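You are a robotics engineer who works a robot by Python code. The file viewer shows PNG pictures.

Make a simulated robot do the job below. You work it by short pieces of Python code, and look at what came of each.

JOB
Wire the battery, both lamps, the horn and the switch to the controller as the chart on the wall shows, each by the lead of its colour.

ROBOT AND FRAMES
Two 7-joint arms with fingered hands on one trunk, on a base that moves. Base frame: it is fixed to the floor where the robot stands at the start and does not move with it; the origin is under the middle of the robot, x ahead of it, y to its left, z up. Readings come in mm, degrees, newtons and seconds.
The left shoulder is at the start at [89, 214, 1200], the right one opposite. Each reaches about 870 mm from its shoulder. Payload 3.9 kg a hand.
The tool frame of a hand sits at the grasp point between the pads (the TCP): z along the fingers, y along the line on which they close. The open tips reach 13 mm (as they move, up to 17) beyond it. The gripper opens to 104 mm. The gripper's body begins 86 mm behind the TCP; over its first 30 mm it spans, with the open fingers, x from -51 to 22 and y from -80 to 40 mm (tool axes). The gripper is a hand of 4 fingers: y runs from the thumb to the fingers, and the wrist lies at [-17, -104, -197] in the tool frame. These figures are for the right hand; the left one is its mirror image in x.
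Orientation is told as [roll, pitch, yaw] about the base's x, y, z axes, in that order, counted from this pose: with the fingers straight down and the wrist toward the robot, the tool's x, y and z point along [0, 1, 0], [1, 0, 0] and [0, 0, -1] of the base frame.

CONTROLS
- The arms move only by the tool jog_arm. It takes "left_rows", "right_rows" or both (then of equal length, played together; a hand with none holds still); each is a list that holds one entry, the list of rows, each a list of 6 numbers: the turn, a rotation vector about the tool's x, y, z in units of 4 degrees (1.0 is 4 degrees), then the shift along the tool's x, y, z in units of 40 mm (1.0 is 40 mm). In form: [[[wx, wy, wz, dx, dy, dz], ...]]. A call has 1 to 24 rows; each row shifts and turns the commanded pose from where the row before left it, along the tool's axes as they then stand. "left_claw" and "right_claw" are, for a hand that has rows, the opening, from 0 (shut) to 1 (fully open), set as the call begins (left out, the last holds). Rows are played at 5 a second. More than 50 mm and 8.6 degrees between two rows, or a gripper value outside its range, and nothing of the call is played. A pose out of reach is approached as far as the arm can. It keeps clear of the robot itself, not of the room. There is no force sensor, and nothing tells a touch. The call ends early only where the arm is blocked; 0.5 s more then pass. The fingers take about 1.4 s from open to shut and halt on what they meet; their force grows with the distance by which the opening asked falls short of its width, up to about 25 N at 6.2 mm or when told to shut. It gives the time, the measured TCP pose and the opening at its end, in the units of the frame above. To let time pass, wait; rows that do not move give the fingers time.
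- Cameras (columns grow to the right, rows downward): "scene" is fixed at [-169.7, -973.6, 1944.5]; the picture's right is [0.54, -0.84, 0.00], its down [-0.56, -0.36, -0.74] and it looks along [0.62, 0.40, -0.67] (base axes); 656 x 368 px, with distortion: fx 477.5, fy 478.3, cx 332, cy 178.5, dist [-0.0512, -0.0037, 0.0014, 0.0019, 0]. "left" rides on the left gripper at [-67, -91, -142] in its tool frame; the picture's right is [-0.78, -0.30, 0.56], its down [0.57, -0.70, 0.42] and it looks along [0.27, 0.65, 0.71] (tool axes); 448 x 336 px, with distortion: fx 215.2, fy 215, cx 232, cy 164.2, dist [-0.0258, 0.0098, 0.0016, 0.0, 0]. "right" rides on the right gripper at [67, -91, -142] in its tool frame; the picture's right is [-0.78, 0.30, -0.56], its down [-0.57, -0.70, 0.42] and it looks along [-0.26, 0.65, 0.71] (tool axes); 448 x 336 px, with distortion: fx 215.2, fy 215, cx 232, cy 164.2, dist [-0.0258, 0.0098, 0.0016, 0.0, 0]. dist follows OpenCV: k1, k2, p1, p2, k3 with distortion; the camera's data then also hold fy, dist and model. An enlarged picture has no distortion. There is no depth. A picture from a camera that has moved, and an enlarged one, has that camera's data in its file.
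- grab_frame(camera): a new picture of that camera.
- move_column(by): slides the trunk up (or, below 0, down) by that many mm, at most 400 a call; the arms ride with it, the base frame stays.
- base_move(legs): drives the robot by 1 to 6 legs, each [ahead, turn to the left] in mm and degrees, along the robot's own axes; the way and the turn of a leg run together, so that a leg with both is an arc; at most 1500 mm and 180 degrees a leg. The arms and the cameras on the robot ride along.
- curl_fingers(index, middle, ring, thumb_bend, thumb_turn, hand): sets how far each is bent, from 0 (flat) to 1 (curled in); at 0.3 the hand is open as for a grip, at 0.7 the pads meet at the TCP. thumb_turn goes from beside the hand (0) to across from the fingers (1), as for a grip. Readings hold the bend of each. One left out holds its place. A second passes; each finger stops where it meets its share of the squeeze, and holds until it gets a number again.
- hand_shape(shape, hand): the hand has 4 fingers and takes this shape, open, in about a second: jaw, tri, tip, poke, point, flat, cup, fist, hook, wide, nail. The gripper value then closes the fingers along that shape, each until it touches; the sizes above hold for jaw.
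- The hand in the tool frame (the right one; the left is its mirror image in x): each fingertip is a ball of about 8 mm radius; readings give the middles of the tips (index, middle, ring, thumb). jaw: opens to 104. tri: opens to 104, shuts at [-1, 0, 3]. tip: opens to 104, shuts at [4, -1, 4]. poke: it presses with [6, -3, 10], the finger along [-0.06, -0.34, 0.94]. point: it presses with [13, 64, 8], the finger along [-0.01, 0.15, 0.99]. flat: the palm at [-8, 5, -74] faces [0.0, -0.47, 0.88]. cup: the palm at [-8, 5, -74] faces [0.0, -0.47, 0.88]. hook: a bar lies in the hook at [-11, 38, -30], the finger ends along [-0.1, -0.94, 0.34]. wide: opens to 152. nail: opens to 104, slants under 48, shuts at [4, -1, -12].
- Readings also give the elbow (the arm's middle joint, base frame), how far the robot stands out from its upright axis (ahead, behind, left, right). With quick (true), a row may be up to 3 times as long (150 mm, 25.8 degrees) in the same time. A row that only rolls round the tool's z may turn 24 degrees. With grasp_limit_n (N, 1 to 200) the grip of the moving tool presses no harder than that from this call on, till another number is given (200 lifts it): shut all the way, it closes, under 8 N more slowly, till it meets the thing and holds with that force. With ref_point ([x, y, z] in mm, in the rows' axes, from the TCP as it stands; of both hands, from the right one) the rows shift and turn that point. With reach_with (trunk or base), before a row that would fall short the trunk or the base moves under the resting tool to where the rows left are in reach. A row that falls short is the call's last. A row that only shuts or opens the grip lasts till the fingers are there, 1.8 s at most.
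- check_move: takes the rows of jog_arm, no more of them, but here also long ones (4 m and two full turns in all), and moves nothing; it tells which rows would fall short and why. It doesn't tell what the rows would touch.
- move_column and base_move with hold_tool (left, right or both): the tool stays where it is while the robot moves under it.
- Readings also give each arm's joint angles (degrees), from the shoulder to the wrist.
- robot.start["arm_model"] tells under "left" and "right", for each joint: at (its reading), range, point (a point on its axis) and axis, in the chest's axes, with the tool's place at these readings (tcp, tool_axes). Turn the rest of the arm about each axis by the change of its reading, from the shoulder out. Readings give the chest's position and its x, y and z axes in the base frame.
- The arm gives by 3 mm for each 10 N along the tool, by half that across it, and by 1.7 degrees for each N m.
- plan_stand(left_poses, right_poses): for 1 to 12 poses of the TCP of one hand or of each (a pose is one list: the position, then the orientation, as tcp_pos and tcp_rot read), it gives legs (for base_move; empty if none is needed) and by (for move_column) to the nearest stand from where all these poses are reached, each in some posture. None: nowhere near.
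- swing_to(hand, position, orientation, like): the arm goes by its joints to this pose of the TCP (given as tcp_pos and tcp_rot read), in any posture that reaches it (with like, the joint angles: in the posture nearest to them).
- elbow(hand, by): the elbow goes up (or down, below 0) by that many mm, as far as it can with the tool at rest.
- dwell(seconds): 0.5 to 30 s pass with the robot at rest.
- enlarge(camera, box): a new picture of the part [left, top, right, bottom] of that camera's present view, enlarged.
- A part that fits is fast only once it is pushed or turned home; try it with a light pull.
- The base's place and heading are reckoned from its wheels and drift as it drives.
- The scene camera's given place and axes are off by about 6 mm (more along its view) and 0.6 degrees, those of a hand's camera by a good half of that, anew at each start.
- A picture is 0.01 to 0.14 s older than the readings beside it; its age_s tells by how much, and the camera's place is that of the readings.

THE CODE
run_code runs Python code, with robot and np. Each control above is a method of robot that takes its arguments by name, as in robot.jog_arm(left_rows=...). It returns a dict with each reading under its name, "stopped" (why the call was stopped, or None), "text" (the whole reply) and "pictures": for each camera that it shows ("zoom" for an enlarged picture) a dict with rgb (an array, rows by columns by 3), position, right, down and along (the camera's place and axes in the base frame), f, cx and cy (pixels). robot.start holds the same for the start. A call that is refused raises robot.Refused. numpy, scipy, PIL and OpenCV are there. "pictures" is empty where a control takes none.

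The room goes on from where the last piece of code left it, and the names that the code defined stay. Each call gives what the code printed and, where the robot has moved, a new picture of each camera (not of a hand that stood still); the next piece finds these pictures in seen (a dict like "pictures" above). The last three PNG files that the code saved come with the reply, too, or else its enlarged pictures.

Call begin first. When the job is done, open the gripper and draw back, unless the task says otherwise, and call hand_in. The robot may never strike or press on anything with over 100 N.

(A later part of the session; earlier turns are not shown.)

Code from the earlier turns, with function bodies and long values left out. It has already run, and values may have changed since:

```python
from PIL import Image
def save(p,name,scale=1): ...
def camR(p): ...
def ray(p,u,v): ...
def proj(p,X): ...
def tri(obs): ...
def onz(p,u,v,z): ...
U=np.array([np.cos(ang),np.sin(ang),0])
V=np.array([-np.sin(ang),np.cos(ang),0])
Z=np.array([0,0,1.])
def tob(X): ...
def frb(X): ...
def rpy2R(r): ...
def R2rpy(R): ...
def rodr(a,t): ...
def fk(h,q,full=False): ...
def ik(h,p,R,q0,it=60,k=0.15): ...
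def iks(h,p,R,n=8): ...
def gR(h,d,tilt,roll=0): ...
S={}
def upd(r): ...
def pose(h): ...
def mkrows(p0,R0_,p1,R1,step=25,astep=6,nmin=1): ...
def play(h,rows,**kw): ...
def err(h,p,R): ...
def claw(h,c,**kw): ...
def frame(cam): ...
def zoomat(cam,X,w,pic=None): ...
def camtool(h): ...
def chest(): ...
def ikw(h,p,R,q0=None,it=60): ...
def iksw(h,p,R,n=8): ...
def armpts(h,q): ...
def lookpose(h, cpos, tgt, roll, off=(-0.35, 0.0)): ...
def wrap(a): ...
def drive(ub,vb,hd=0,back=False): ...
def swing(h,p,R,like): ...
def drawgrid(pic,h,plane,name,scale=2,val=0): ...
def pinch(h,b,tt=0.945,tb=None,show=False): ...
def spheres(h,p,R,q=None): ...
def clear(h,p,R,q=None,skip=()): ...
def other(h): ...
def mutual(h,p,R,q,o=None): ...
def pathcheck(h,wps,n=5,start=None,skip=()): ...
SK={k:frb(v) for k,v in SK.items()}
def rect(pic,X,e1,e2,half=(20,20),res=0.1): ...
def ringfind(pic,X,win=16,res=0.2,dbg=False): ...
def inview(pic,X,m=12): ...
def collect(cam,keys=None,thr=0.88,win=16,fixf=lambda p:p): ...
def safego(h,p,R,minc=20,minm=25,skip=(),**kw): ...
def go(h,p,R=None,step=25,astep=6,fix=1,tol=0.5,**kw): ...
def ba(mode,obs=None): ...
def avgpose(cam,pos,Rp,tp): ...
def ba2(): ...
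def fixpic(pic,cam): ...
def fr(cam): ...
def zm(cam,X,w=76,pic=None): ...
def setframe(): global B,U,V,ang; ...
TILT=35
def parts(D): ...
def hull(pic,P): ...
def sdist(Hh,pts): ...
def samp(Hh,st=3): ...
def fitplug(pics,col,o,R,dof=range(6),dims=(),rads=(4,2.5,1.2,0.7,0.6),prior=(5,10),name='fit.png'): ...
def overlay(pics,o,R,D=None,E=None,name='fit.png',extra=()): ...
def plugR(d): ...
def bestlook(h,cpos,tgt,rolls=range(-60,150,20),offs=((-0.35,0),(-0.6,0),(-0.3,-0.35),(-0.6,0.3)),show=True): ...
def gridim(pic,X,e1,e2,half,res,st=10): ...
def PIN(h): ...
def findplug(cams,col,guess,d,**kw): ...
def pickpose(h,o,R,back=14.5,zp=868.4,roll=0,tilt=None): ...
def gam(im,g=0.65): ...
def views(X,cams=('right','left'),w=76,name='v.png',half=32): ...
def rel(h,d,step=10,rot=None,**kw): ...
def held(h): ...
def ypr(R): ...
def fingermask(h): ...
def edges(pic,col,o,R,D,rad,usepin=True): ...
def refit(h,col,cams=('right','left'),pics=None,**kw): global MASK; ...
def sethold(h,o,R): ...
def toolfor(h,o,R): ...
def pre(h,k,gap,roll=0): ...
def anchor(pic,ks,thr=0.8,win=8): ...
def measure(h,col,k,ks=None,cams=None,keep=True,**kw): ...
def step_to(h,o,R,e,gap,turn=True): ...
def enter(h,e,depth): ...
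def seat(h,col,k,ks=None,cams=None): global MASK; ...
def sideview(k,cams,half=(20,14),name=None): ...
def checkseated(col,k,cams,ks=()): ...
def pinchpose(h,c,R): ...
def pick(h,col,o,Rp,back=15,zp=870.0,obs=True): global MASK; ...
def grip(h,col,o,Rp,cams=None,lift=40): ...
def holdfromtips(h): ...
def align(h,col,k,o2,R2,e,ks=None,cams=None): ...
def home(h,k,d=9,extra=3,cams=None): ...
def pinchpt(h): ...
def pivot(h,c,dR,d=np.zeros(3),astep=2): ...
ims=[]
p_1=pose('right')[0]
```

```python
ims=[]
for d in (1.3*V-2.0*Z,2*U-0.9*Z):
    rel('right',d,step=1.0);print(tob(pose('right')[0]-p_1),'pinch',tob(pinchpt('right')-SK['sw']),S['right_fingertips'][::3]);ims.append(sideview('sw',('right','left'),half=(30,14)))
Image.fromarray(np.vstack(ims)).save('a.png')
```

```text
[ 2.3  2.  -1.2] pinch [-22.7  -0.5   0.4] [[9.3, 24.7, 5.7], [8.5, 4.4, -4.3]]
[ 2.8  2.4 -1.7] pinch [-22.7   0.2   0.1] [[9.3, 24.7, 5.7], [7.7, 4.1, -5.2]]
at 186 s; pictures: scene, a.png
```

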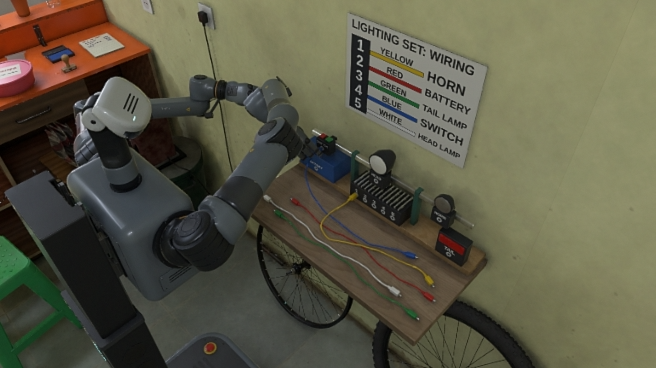

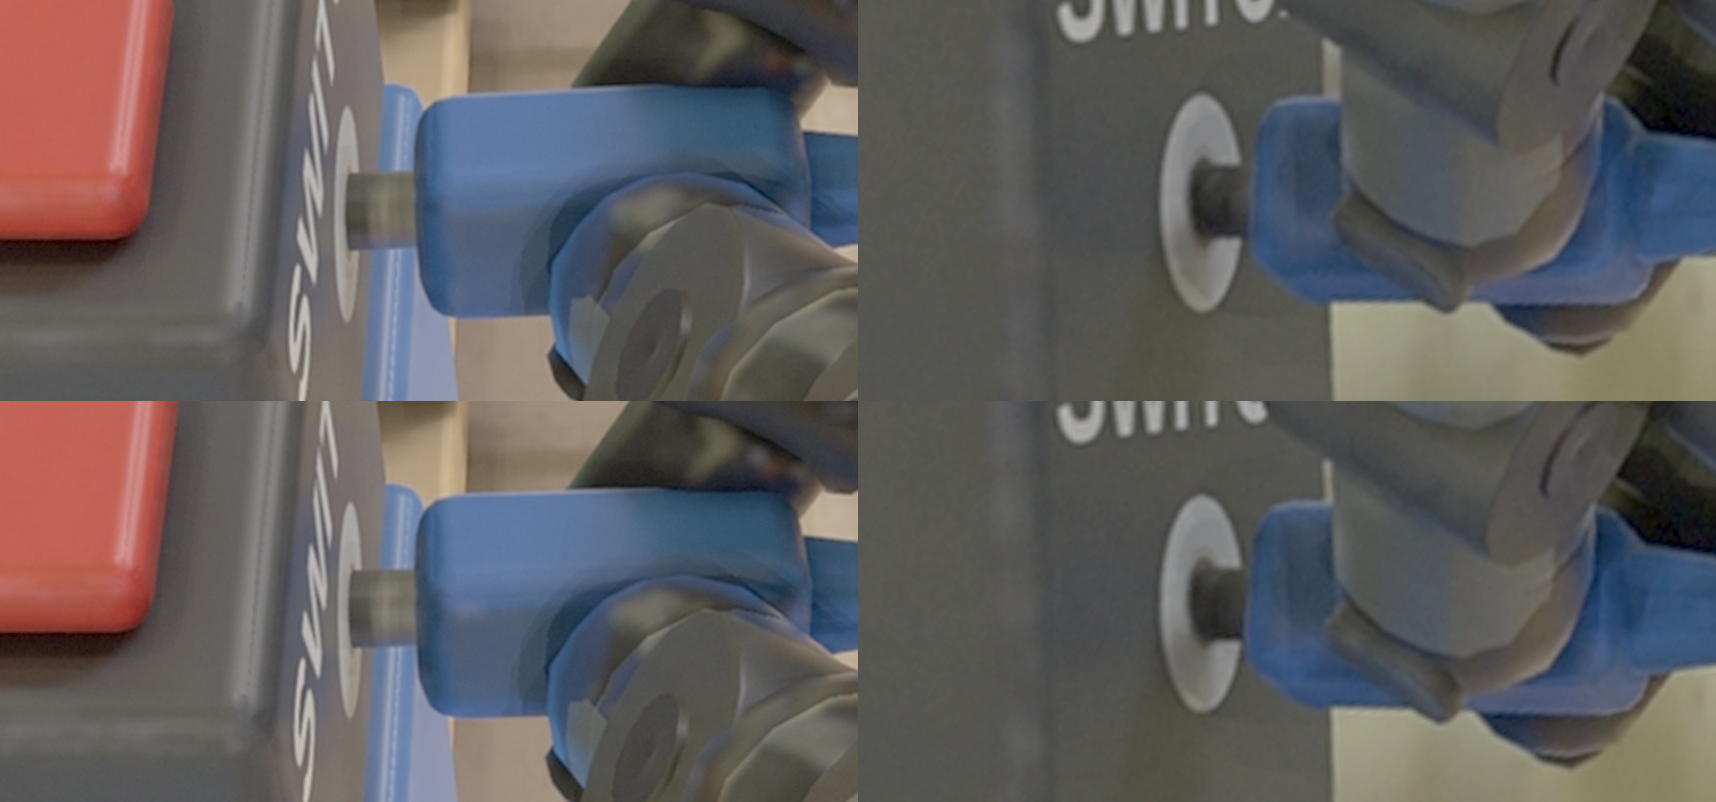

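```python
ims=[]
for d in (2*U-0.7*Z,2*U-0.7*Z):
    u0=tob(pinchpt('right')-SK['sw'])[0]
    rel('right',d,step=1.0);pp=tob(pinchpt('right')-SK['sw']);print(tob(pose('right')[0]-p_1),'pinch',pp,S['right_fingertips'][::3]);ims.append(sideview('sw',('right','left'),half=(30,14)))
    if pp[0]-u0>2.5: break
Image.fromarray(np.vstack(ims)).save('a.png')
```

```text
[ 6.3  2.6 -2.2] pinch [-20.1  -0.3  -0.8] [[8.4, 26.0, 4.9], [7.0, 4.8, -4.5]]
at 187 s; pictures: scene, a.png
```

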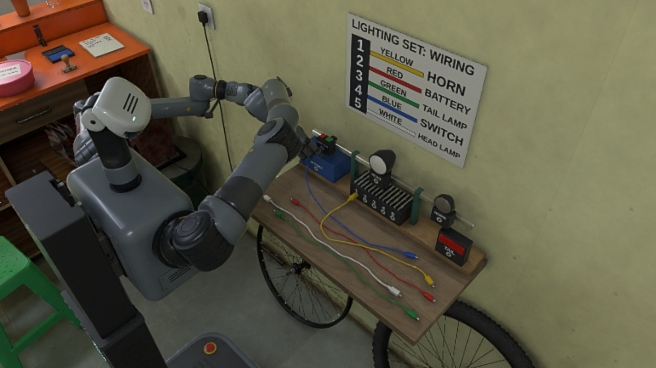

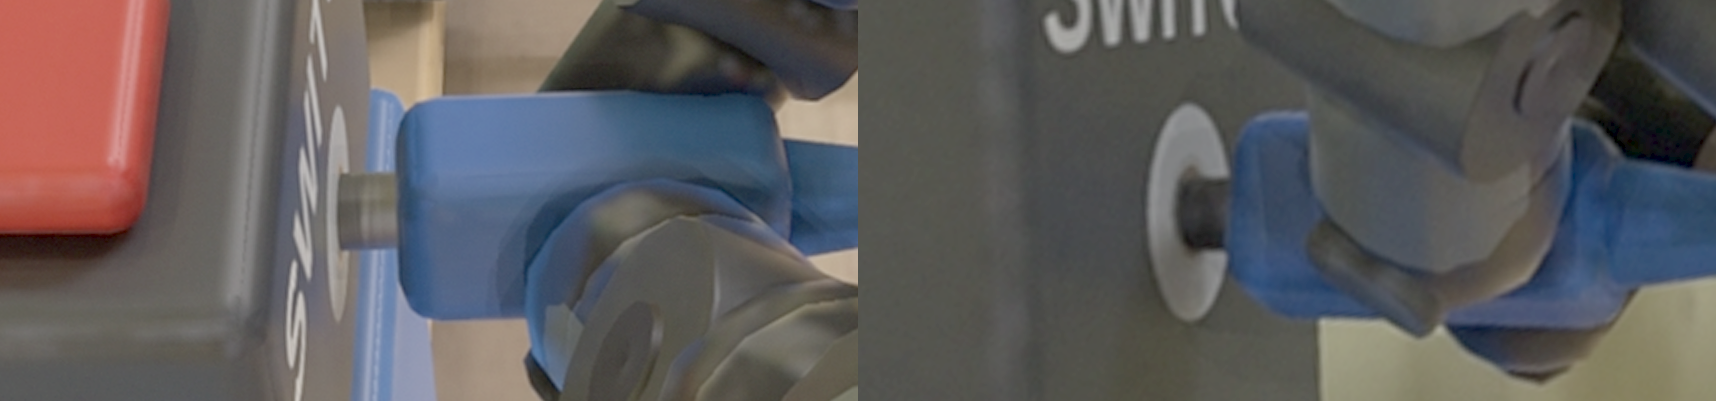

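```python
ims=[]
for d in (2*U,2*U-0.3*Z):
    rel('right',d,step=1.0);pp=tob(pinchpt('right')-SK['sw']);print(tob(pose('right')[0]-p_1),'pinch',pp,S['right_fingertips'][::3]);ims.append(sideview('sw',('right','left'),half=(30,14)))
    if pp[0]>-17.5: break
Image.fromarray(np.vstack(ims)).save('a.png')
```

```text
[ 5.7  3.  -3.8] pinch [-20.9  -0.2  -2.3] [[8.4, 26.0, 4.9], [6.9, 5.3, -4.7]]
[ 9.6  3.5 -3.3] pinch [-17.    0.3  -1.8] [[8.4, 26.0, 4.9], [6.9, 5.3, -4.7]]
at 188 s; pictures: scene, right, a.png
```

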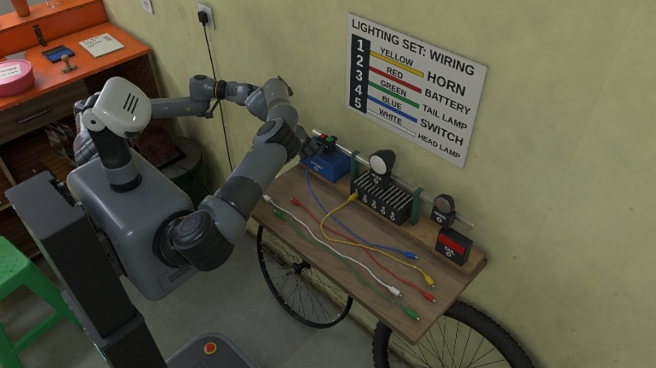

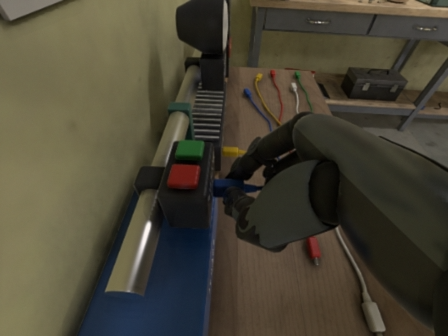

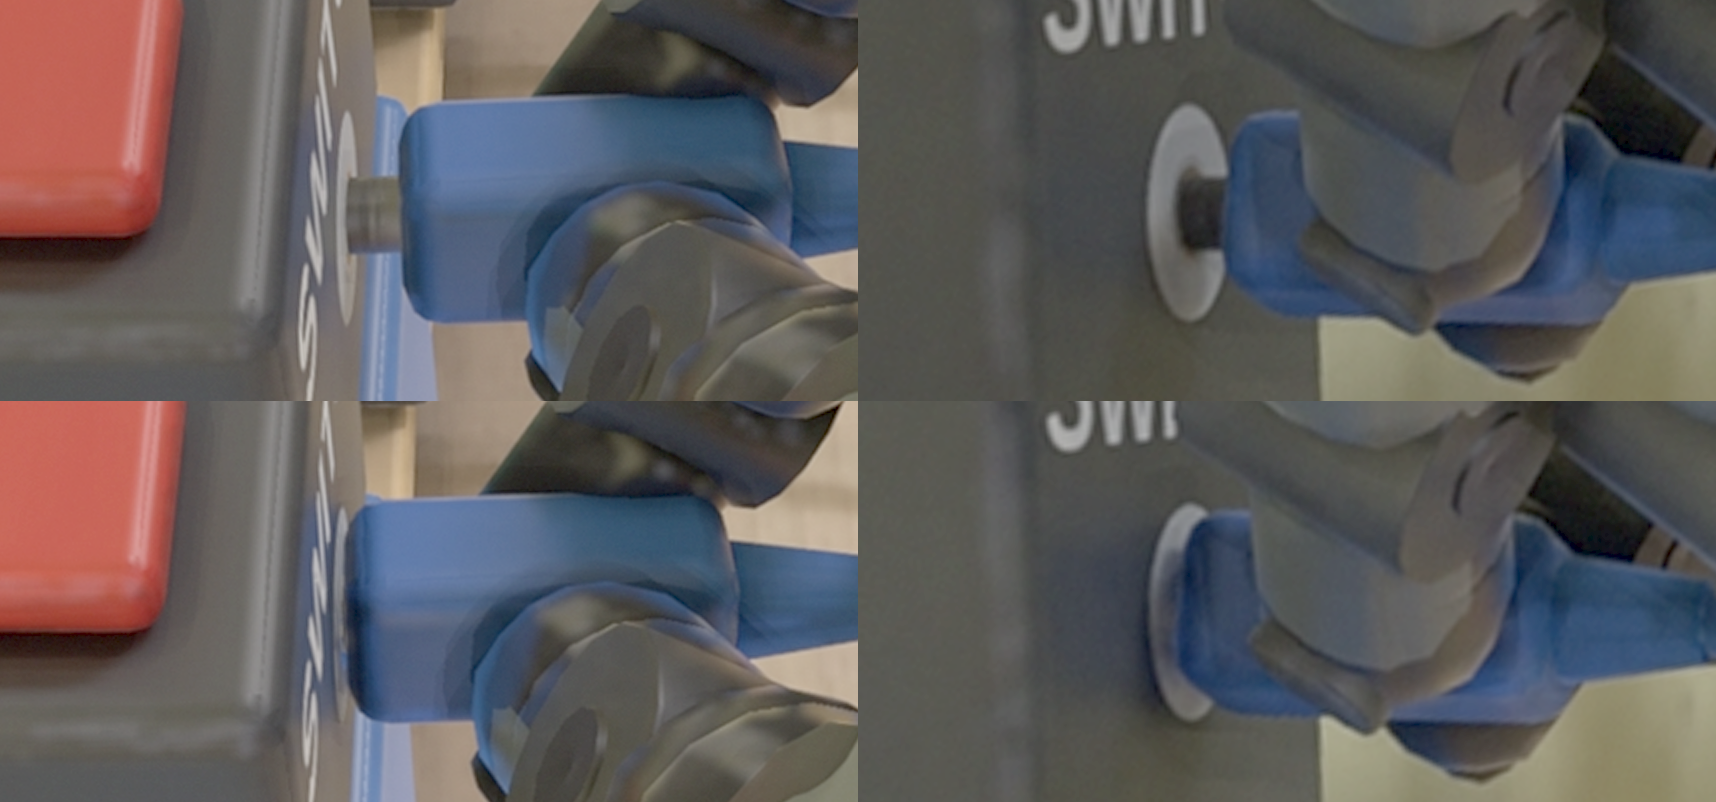

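```python
ims=[]
for d in (1.3*Z+0.5*U,1.5*U):
    rel('right',d,step=1.0);pp=tob(pinchpt('right')-SK['sw']);print(tob(pose('right')[0]-p_1),'pinch',pp,S['right_fingertips'][::3]);ims.append(sideview('sw',('right','left'),half=(30,14)))
Image.fromarray(np.vstack(ims)).save('a.png')
```

```text
[ 9.6  3.4 -3.1] pinch [-17.    0.2  -1.6] [[8.4, 26.0, 4.9], [6.9, 5.3, -4.7]]
[10.2  3.4 -1.3] pinch [-16.4   0.2   0.2] [[8.4, 26.0, 4.9], [6.9, 5.3, -4.7]]
at 189 s; pictures: scene, a.png
```

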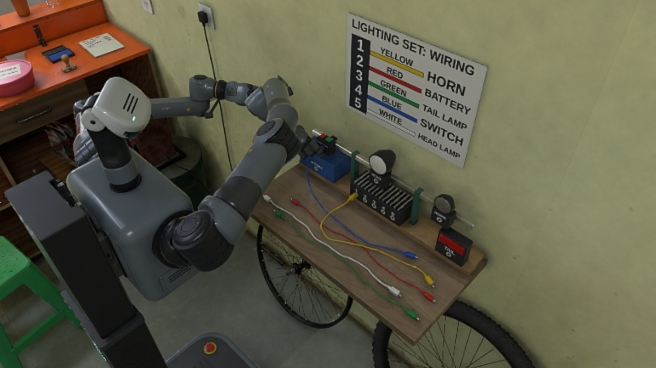

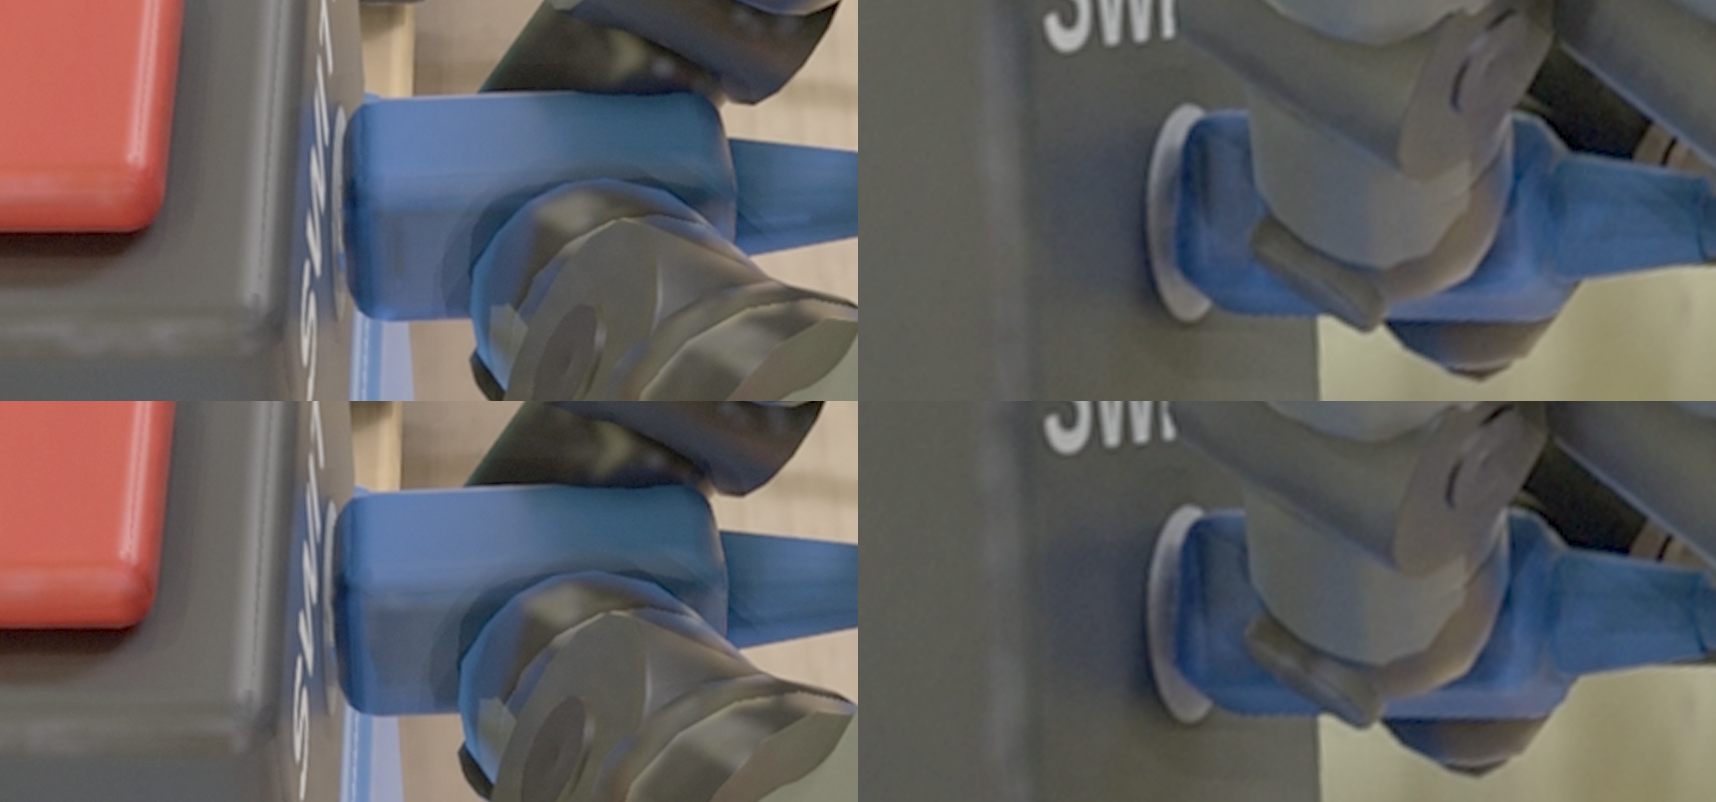

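```python
rel('right',-6.8*U+2.4*Z,step=2);print(tob(pose('right')[0]-p_1))
pinch('right',0.51,tb=0.64,show=True)
rel('right',25*Z-6*U,step=6);rel('right',25*Z-50*U,step=15)
pinch('right',0.625,show=True)
sideview('sw',('right','left'),half=(30,14),name='a.png')
checkseated('blue','sw',('left',))
```

```text
[ 7.8  1.  -1.1]
right [0.51, 0.93, 0.95, 0.67, 0.98] [9.8, 31.5, 5.3] [5.7, -13.0, 3.2] 30.0
right [0.61, 0.93, 0.95, 0.61, 0.96] [8.6, 18.9, 4.2] [7.5, -20.1, 3.5] 24.0
blue sw front-socket [0.3 7.  0.1] ypr [ 16.8   1.1 -10.2] {'n': [(65, 0)], 'med': 0.32, 'inl': 0.86}
at 195 s; pictures: scene, right, a.png, fit.png
```

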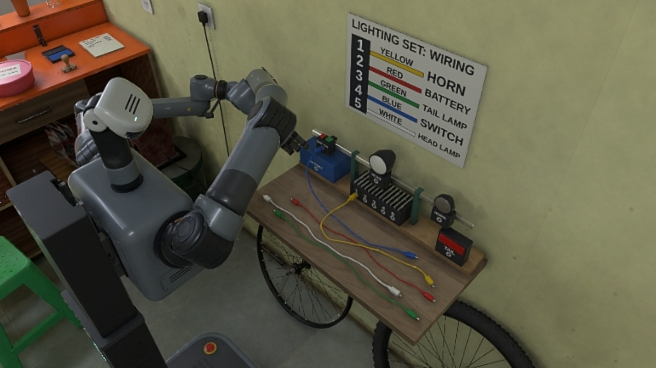

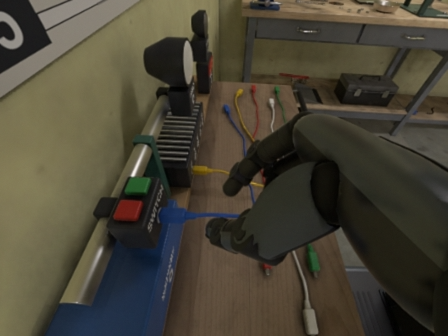

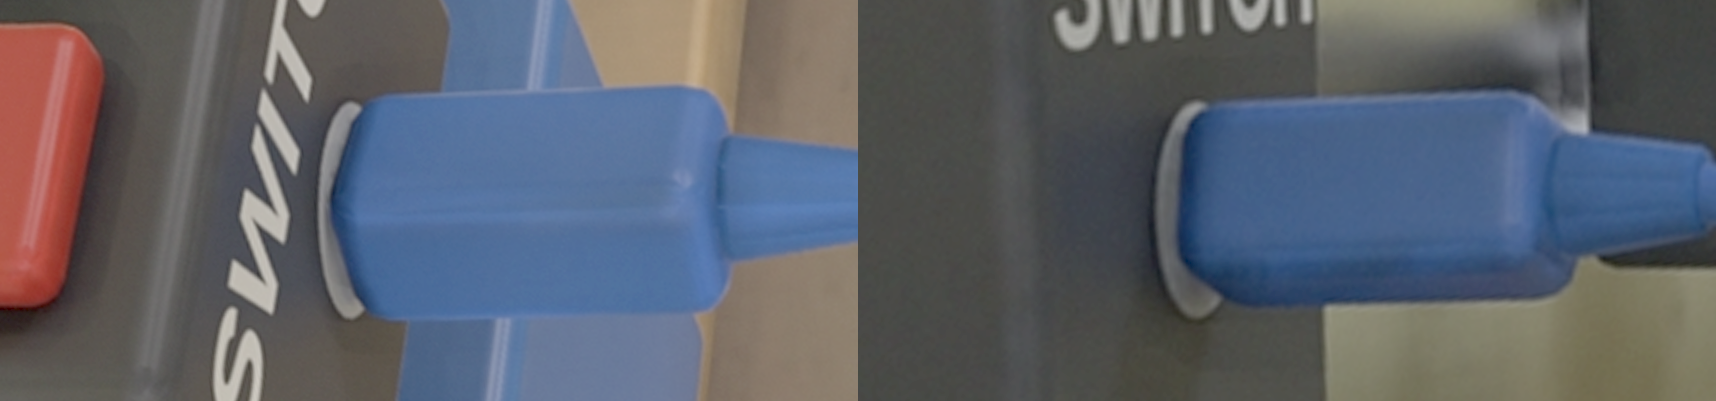

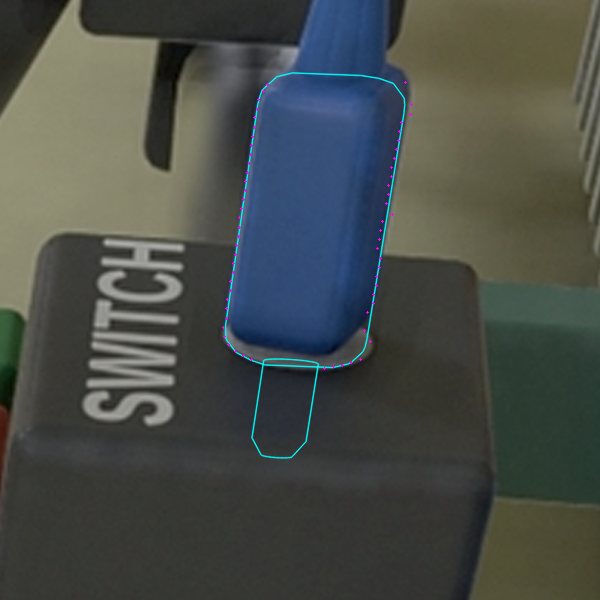

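```python
print(safego('right',frb([670,-190,1060]),gR('right',U+1.5*V,TILT)))
z=zm('left',frb([750,-170,920]),170);gridim(z,frb([750,-170,930]),-U,-Z,(130,100),0.3,20).save('a.png')
z=zm('right',frb([750,-190,880]),220);save(z,'b.png',2)
```

```text
True
at 199 s; pictures: scene, right, a.png, b.png
```

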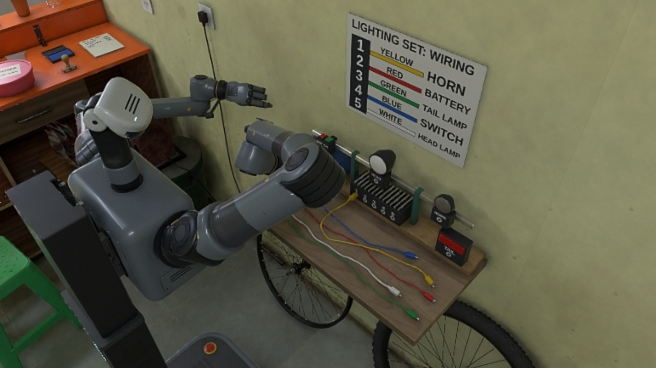

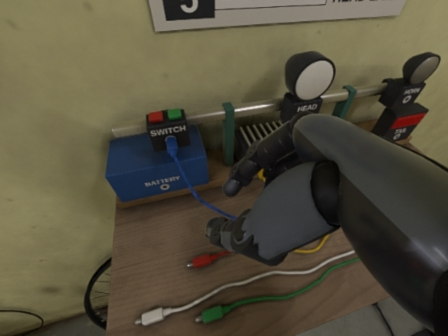

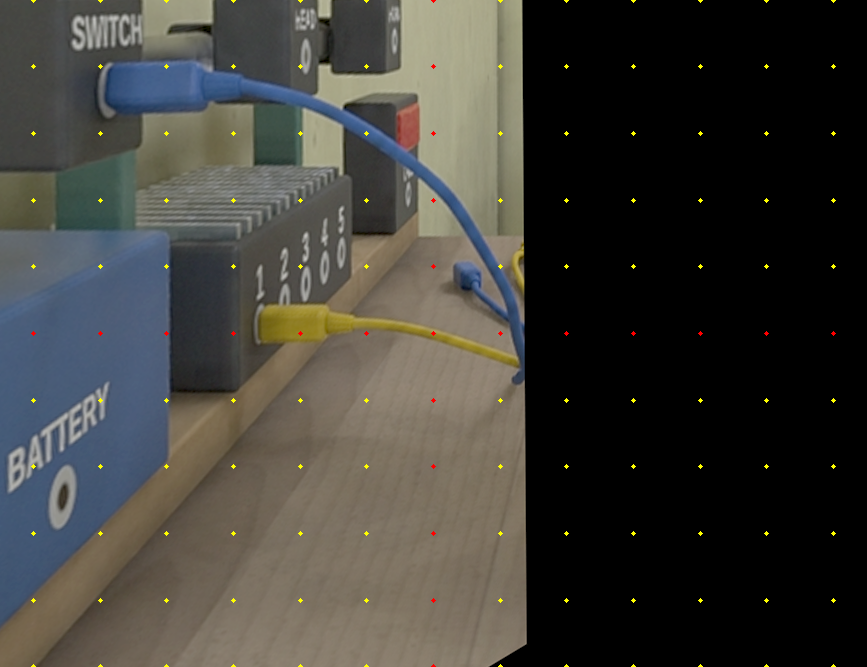

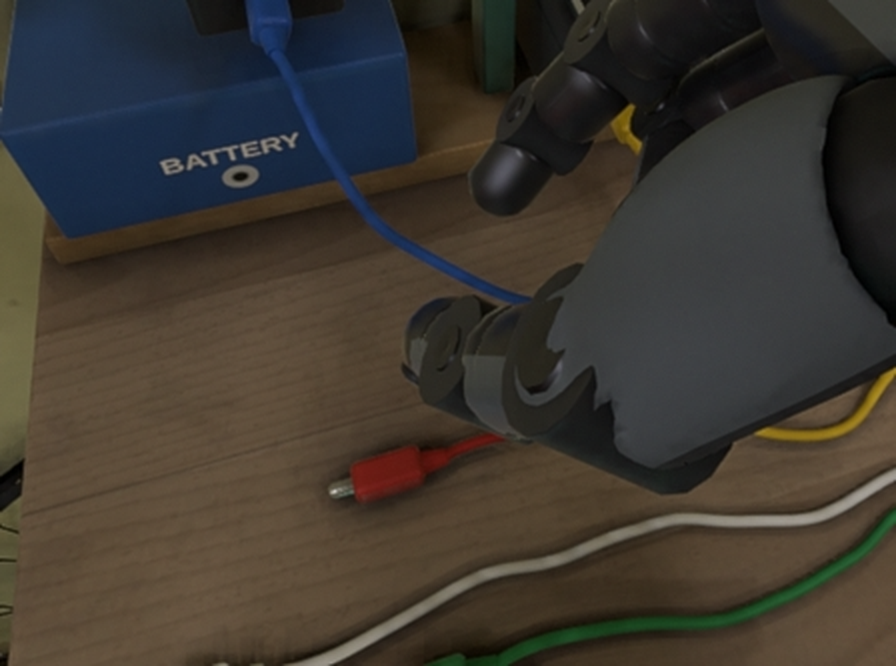

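```python
o,Rp=findplug(['right'],'red',(706,-156),V)
p,R=pickpose('right',o,Rp,17.5,870)
for c in pathcheck('right',[(p+frb([-60,10,130]),R),(p+frb([-60,10,30]),R),(p+30*Z,R),(p,R)]):print(c)
q=np.array([70,60,-80,110,-131,34,-84.])
for ro in (0,-15,-25):
    Rt=gR('right',U,TILT,ro);pp=SK['bat']-U*18-Rt@PIN('right');qq,e,m=ikw('right',pp,Rt,[104,12,-109,60,-97,90,-13]);print(ro,qq,round(e,1),round(m),clear('right',pp,Rt,qq),mutual('right',pp,Rt,qq))
```

```text
red front [ 705.9 -140.9  865.2] ypr [90.3  0.   0. ] {'n': [(76, 42)], 'med': 0.22, 'inl': 1.0}
{'err': 0.0, 'marg': 7, 'clear': (133.8, 2, 6), 'mut': 253.1, 'q': array([  87.,   81.,  -84.,  133., -122.,   40.,  -77.])}
{'err': 0.0, 'marg': 11, 'clear': (33.9, 0, 4), 'mut': 257.5, 'q': array([  52.,   71.,  -65.,  129., -141.,   43.,  -81.])}
{'err': 0.0, 'marg': 17, 'clear': (33.9, 0, 4), 'mut': 281.5, 'q': array([  49.,   67.,  -60.,  117., -130.,   39.,  -96.])}
{'err': 0.0, 'marg': 28, 'clear': (3.9, 0, 4), 'mut': 284.3, 'q': array([  45.,   65.,  -59.,  115., -135.,   38.,  -97.])}
0 [ 103.9   10.3 -110.4   62.3 -102.1   88.7   -4.2] 0.0 26 (9.0, 2, 4) 70.7
-15 [ 102.4   -0.7 -114.6   49.9 -104.6   98.2  -12.9] 0.0 17 (9.0, 2, 4) 50.2
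-25 [  99.2   -7.7 -116.4   40.3 -110.   104.3  -20.4] 0.0 11 (9.0, 2, 4) 50.5
at 199 s; pictures: fit.png
```

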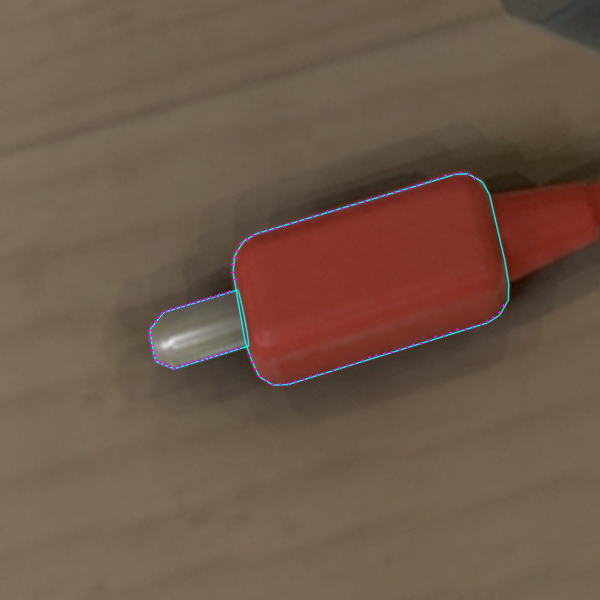

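```python
pl=bestlook('left',frb([700,215,985]),frb([760,-135,885]),offs=((-0.35,0),(-0.5,0)));print(safego('left',*pl))
for w in [(p+frb([-55,10,130]),R),(p+frb([-55,10,30]),R)]: go('right',*w,step=25,fix=0)
o,Rp=pick('right','red',o,Rp,back=17.5);_=views(o-Rp[:,0]*10,name='a.png')
```

```text
look left (100, (-0.35, 0), 119.7, 199.6, 51, 29)
True
[{'err': 0.0, 'marg': 17, 'clear': (33.9, 0, 4), 'mut': 190.6, 'q': array([  60.,   70.,  -71.,  117., -132.,   35.,  -88.])}, {'err': 0.0, 'marg': 27, 'clear': (3.9, 0, 4), 'mut': 195.1, 'q': array([  47.,   65.,  -62.,  115., -135.,   37.,  -95.])}]
refit [ 706.4 -140.7  865.2] [90.1  0.   0. ] {'n': [(57, 64)], 'med': 0.18, 'inl': 0.98} move [  1.3  -0.3 -14.3]
down [ 0.7 -0.3  0.1]
at 208 s; pictures: scene, right, left, fit.png, a.png
```

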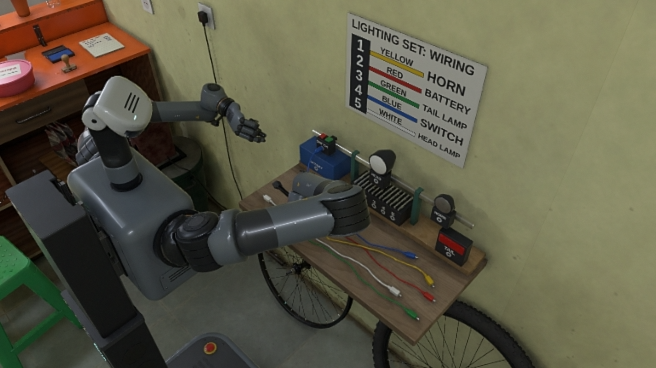

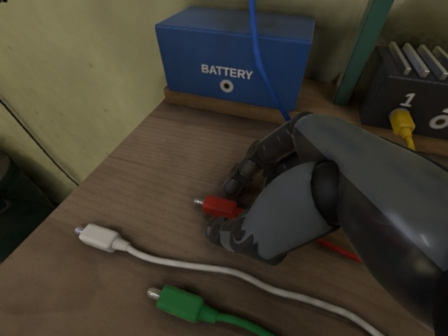

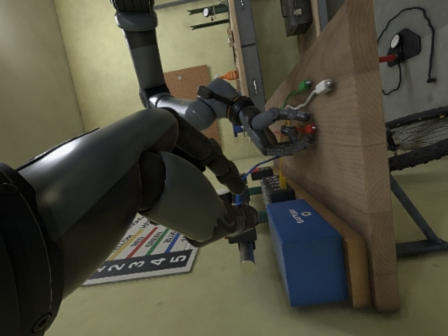

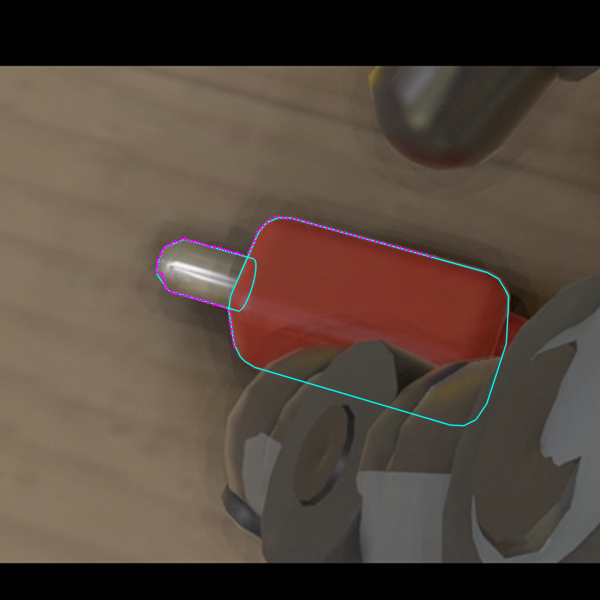

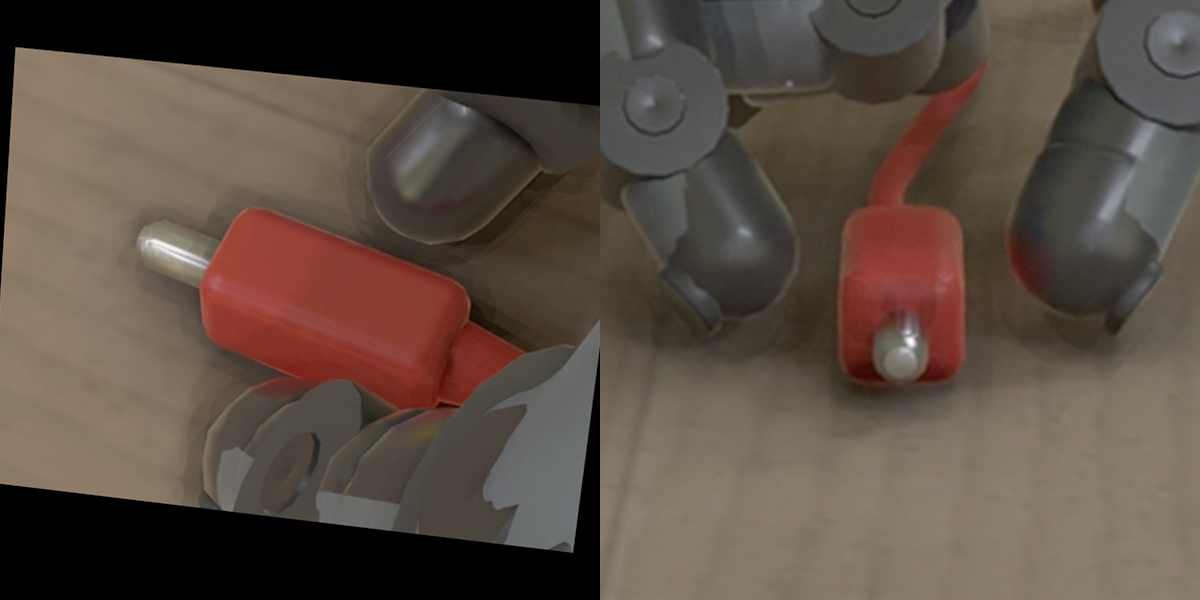

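```python
def grip(h,col,o,Rp,cams=None,lift=25,b=0.72):
    pinch(h,0.66,show=True);pinch(h,b,show=True);sethold(h,o,Rp);holdfromtips(h);rel(h,lift*Z,step=6);print(S[h+'_finger_gap'],S[h+'_fingertips'][::3])
    views(held(h)[0]-held(h)[1][:,0]*10,cams or (h,other(h)),name='c.png')
grip('right','red',o,Rp)
w0=toolfor('right',frb([700,-105,905]),plugR(V));w1=toolfor('right',frb([735,-85,915]),rodr(U+V,0)@plugR(U+V) if False else plugR(U+V)@rodr(np.array([1.,0,0]),np.radians(-10)));w2=pre('right','bat',45,-18);w3=pre('right','bat',15,-18)
for c in pathcheck('right',[w0,w1,w2,w3,pre('right','bat',-9,-18)]):print(c)
```

```text
right [0.71, 0.93, 0.95, 0.61, 0.94] [6.9, 6.1, 3.0] [9.9, -22.1, 3.4] 13.4
right [0.6, 0.93, 0.95, 0.72, 0.93] [7.8, 19.0, 5.8] [11.7, -4.9, 2.1] 8.7
8.8 [[7.8, 19.0, 5.8], [15.9, -5.0, 1.1]]
{'err': 0.0, 'marg': 25, 'clear': (31.3, 0, 4), 'mut': 157.8, 'q': array([  61.,   65.,  -70.,  119., -136.,   41.,  -82.])}
{'err': 0.0, 'marg': 11, 'clear': (46.1, 0, 0), 'mut': 90.6, 'q': array([ 107.,   27., -106.,  109., -133.,   85.,   -9.])}
{'err': 0.0, 'marg': 14, 'clear': (34.3, 0, 0), 'mut': -17.9, 'q': array([ 108.,   -2., -118.,   60.,  -97.,  101.,   -5.])}
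{'err': 0.0, 'marg': 14, 'clear': (33.5, 1, 4), 'mut': -33.7, 'q': array([ 105.,   -3., -117.,   52., -102.,  101.,  -11.])}
{'err': 0.0, 'marg': 14, 'clear': (9.5, 1, 4), 'mut': -56.5, 'q': array([ 102.,   -4., -115.,   46., -106.,  100.,  -15.])}
at 212 s; pictures: scene, right, c.png
```

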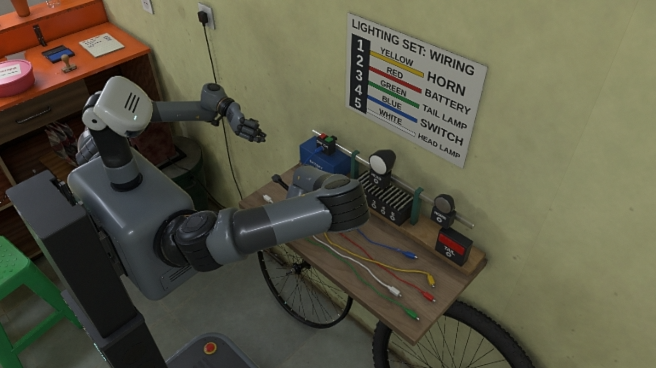

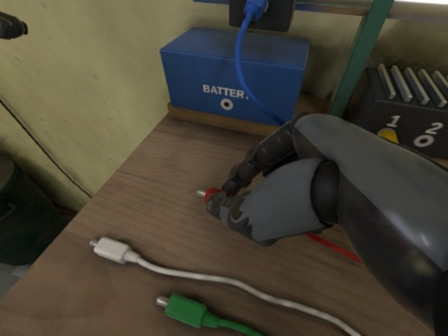

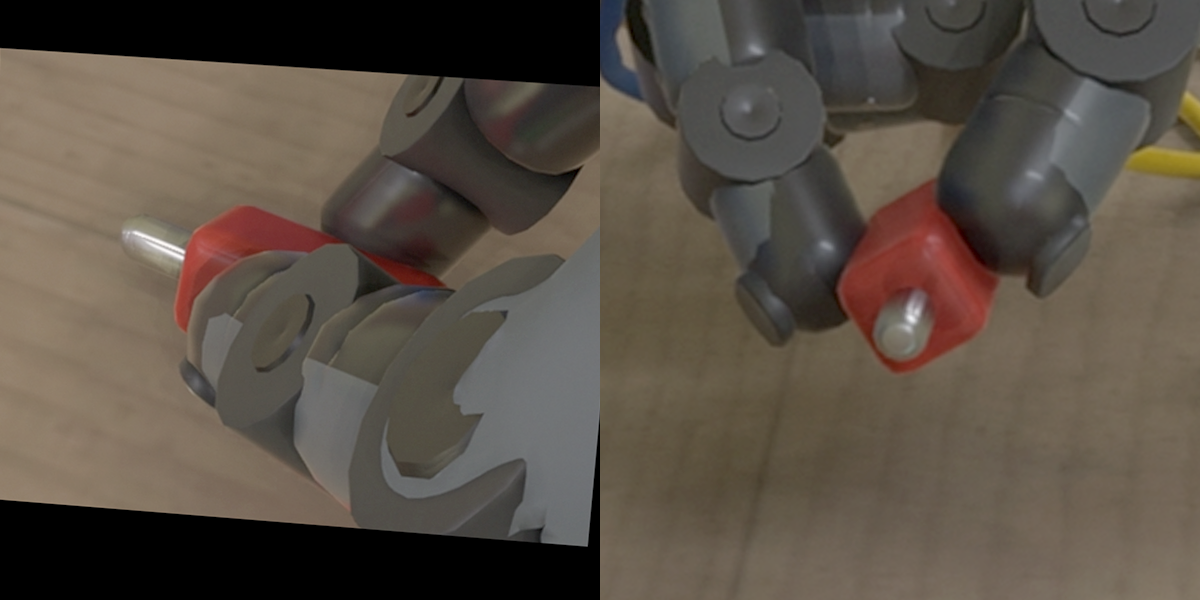

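```python
rel('right',-22*Z,step=4)
pinch('right',0.56,tb=0.6,show=True);rel('right',30*Z-10*V,step=8)
pinch('right',0.58,tb=0.68,show=True);pinch('right',0.58,tb=0.68,show=True)
o,Rp=findplug(['right'],'red',(711,-156),V,rads=(6,4,2.5,1.2,0.7))
```

```text
right [0.56, 0.93, 0.95, 0.62, 1.0] [9.2, 24.4, 5.2] [1.5, -25.8, 5.0] 36.3
right [0.57, 0.93, 0.95, 0.67, 0.97] [9.1, 23.8, 4.0] [6.5, -13.2, 2.8] 22.2
right [0.57, 0.93, 0.95, 0.67, 0.97] [9.1, 23.8, 4.0] [6.5, -13.2, 2.8] 22.2
red front [ 708.2 -141.1  865.2] ypr [91.  0.  0.] {'n': [(62, 59)], 'med': 0.18, 'inl': 0.99}
at 218 s; pictures: scene, right, fit.png
```

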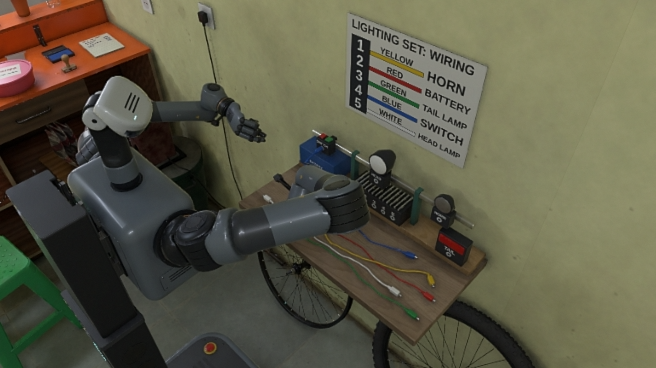

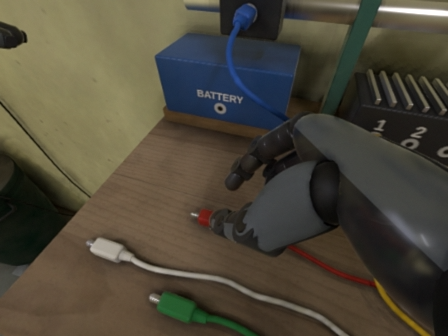

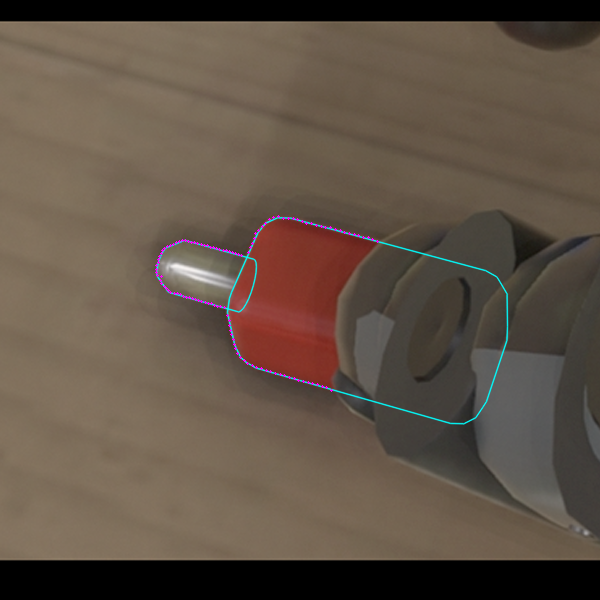

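```python
def pickpose(h,o,R,back=14.5,zp=868.4,roll=0,tilt=None):
    d=R[:,0]*[1,1,0];d/=np.linalg.norm(d);Rt=gR(h,d,TILT if tilt is None else tilt,roll);c=o-back*d;c[2]=zp
    ty=S[h+'_fingertips'][3][1];return c-Rt@(PIN(h)+[0,ty+8.5+6.5+1.8,0]),Rt
pinch('right',0.58,tb=0.68,tt=0.938,show=True)
o,Rp=pick('right','red',o,Rp,back=17.5,zp=870.3);_=views(o-Rp[:,0]*10,name='a.png')
r=upd(robot.curl_fingers(hand='right',index=0.8));print(r['right_bend'],r['right_fingertips'][::3],r['right_finger_gap'])
_=views(o-Rp[:,0]*10,name='b.png')
```

```text
right [0.57, 0.93, 0.95, 0.67, 0.96] [9.1, 23.8, 4.0] [8.5, -13.1, 2.9] 22.2
[{'err': 0.0, 'marg': 26, 'clear': (34.2, 0, 4), 'mut': 192.3, 'q': array([  60.,   70.,  -72.,  117., -131.,   34.,  -90.])}, {'err': 0.0, 'marg': 27, 'clear': (4.2, 0, 4), 'mut': 194.7, 'q': array([  47.,   66.,  -62.,  114., -134.,   36.,  -96.])}]
refit [ 708.7 -141.1  865.2] [91.1  0.   0. ] {'n': [(36, 64)], 'med': 0.23, 'inl': 1.0} move [  0.1  -0.3 -14.2]
down [ 0.9 -1.   0.8]
[0.71, 0.93, 0.95, 0.68, 0.96] [[7.8, 9.3, -0.5], [7.7, -14.9, 3.3]] 9.3
at 223 s; pictures: scene, right, fit.png, a.png, b.png
```

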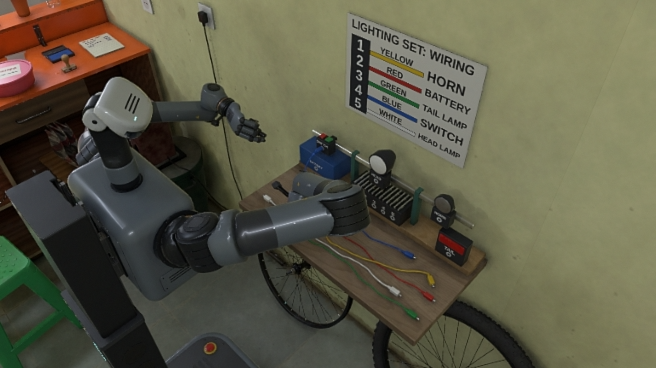

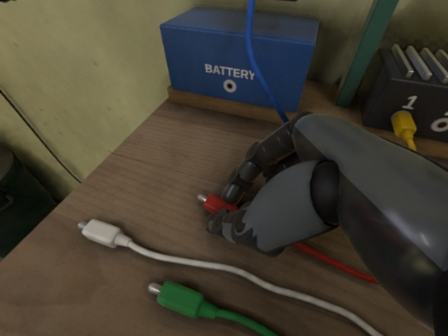

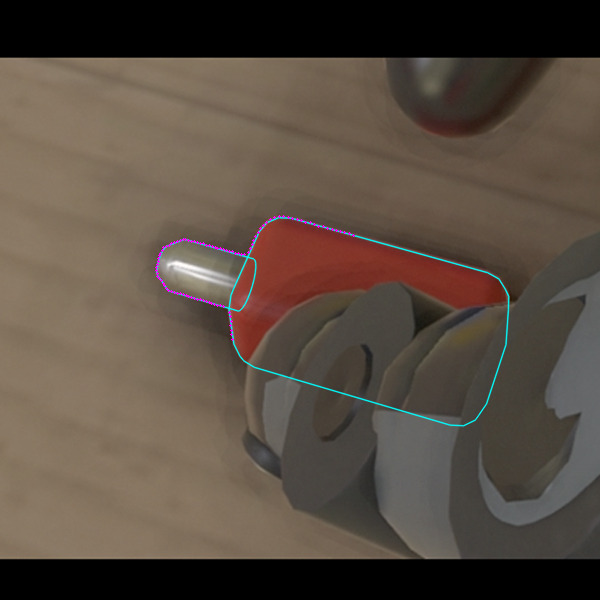

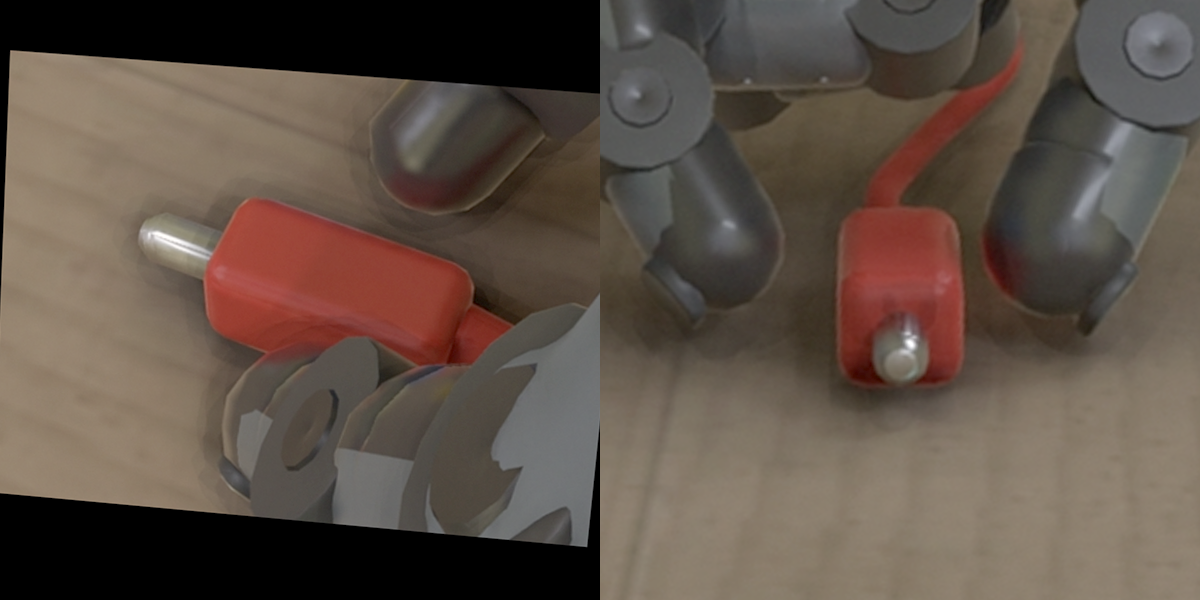

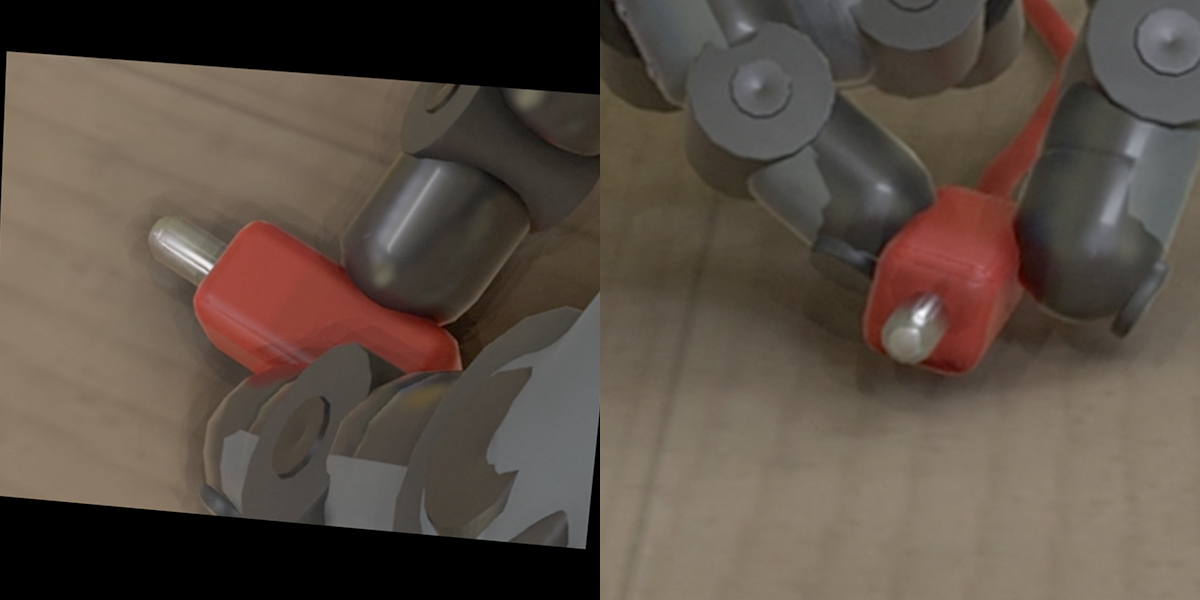

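```python
def curl(h,**kw):
    r=upd(robot.curl_fingers(hand=h,**kw));print(h,r[h+'_bend'],r[h+'_fingertips'][::3],r[h+'_finger_gap']);return r
curl('right',index=0.55);rel('right',-2*U+26*Z-6*V,step=6)
pinch('right',0.55,tb=0.70,tt=0.945,show=True)
o,Rp=findplug(['right'],'red',(705,-156),V+0.1*U,rads=(5,4,2.5,1.2,0.7))
o,Rp=pick('right','red',o,Rp,back=17.5,zp=870.3);_=views(o-Rp[:,0]*10,name='a.png')
curl('right',index=0.71)
_=views(o-Rp[:,0]*10,name='b.png')
```

```text
right [0.56, 0.93, 0.95, 0.67, 0.96] [[9.3, 28.4, 0.4], [8.7, -13.1, 3.4]] 27.4
right [0.55, 0.93, 0.95, 0.69, 0.97] [9.4, 26.8, 3.6] [6.9, -10.0, 2.5] 21.9
red front [ 715.1 -142.2  865.2] ypr [87.1  0.   0. ] {'n': [(73, 54)], 'med': 0.19, 'inl': 0.93}
[{'err': 0.0, 'marg': 25, 'clear': (31.1, 0, 4), 'mut': 194.5, 'q': array([  58.,   69.,  -69.,  119., -136.,   39.,  -83.])}, {'err': 0.0, 'marg': 25, 'clear': (4.2, 0, 4), 'mut': 196.9, 'q': array([  45.,   65.,  -59.,  116., -139.,   41.,  -90.])}]
refit [ 715.9 -141.6  865.2] [86.9  0.   0. ] {'n': [(44, 62)], 'med': 0.22, 'inl': 0.97} move [  0.5   0.2 -13.4]
down [-0.1 -1.3  0.6]
right [0.64, 0.93, 0.95, 0.69, 0.96] [[8.2, 12.9, 5.7], [7.7, -13.0, 4.2]] 11.2
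at 232 s; pictures: scene, right, fit.png, a.png, b.png
```

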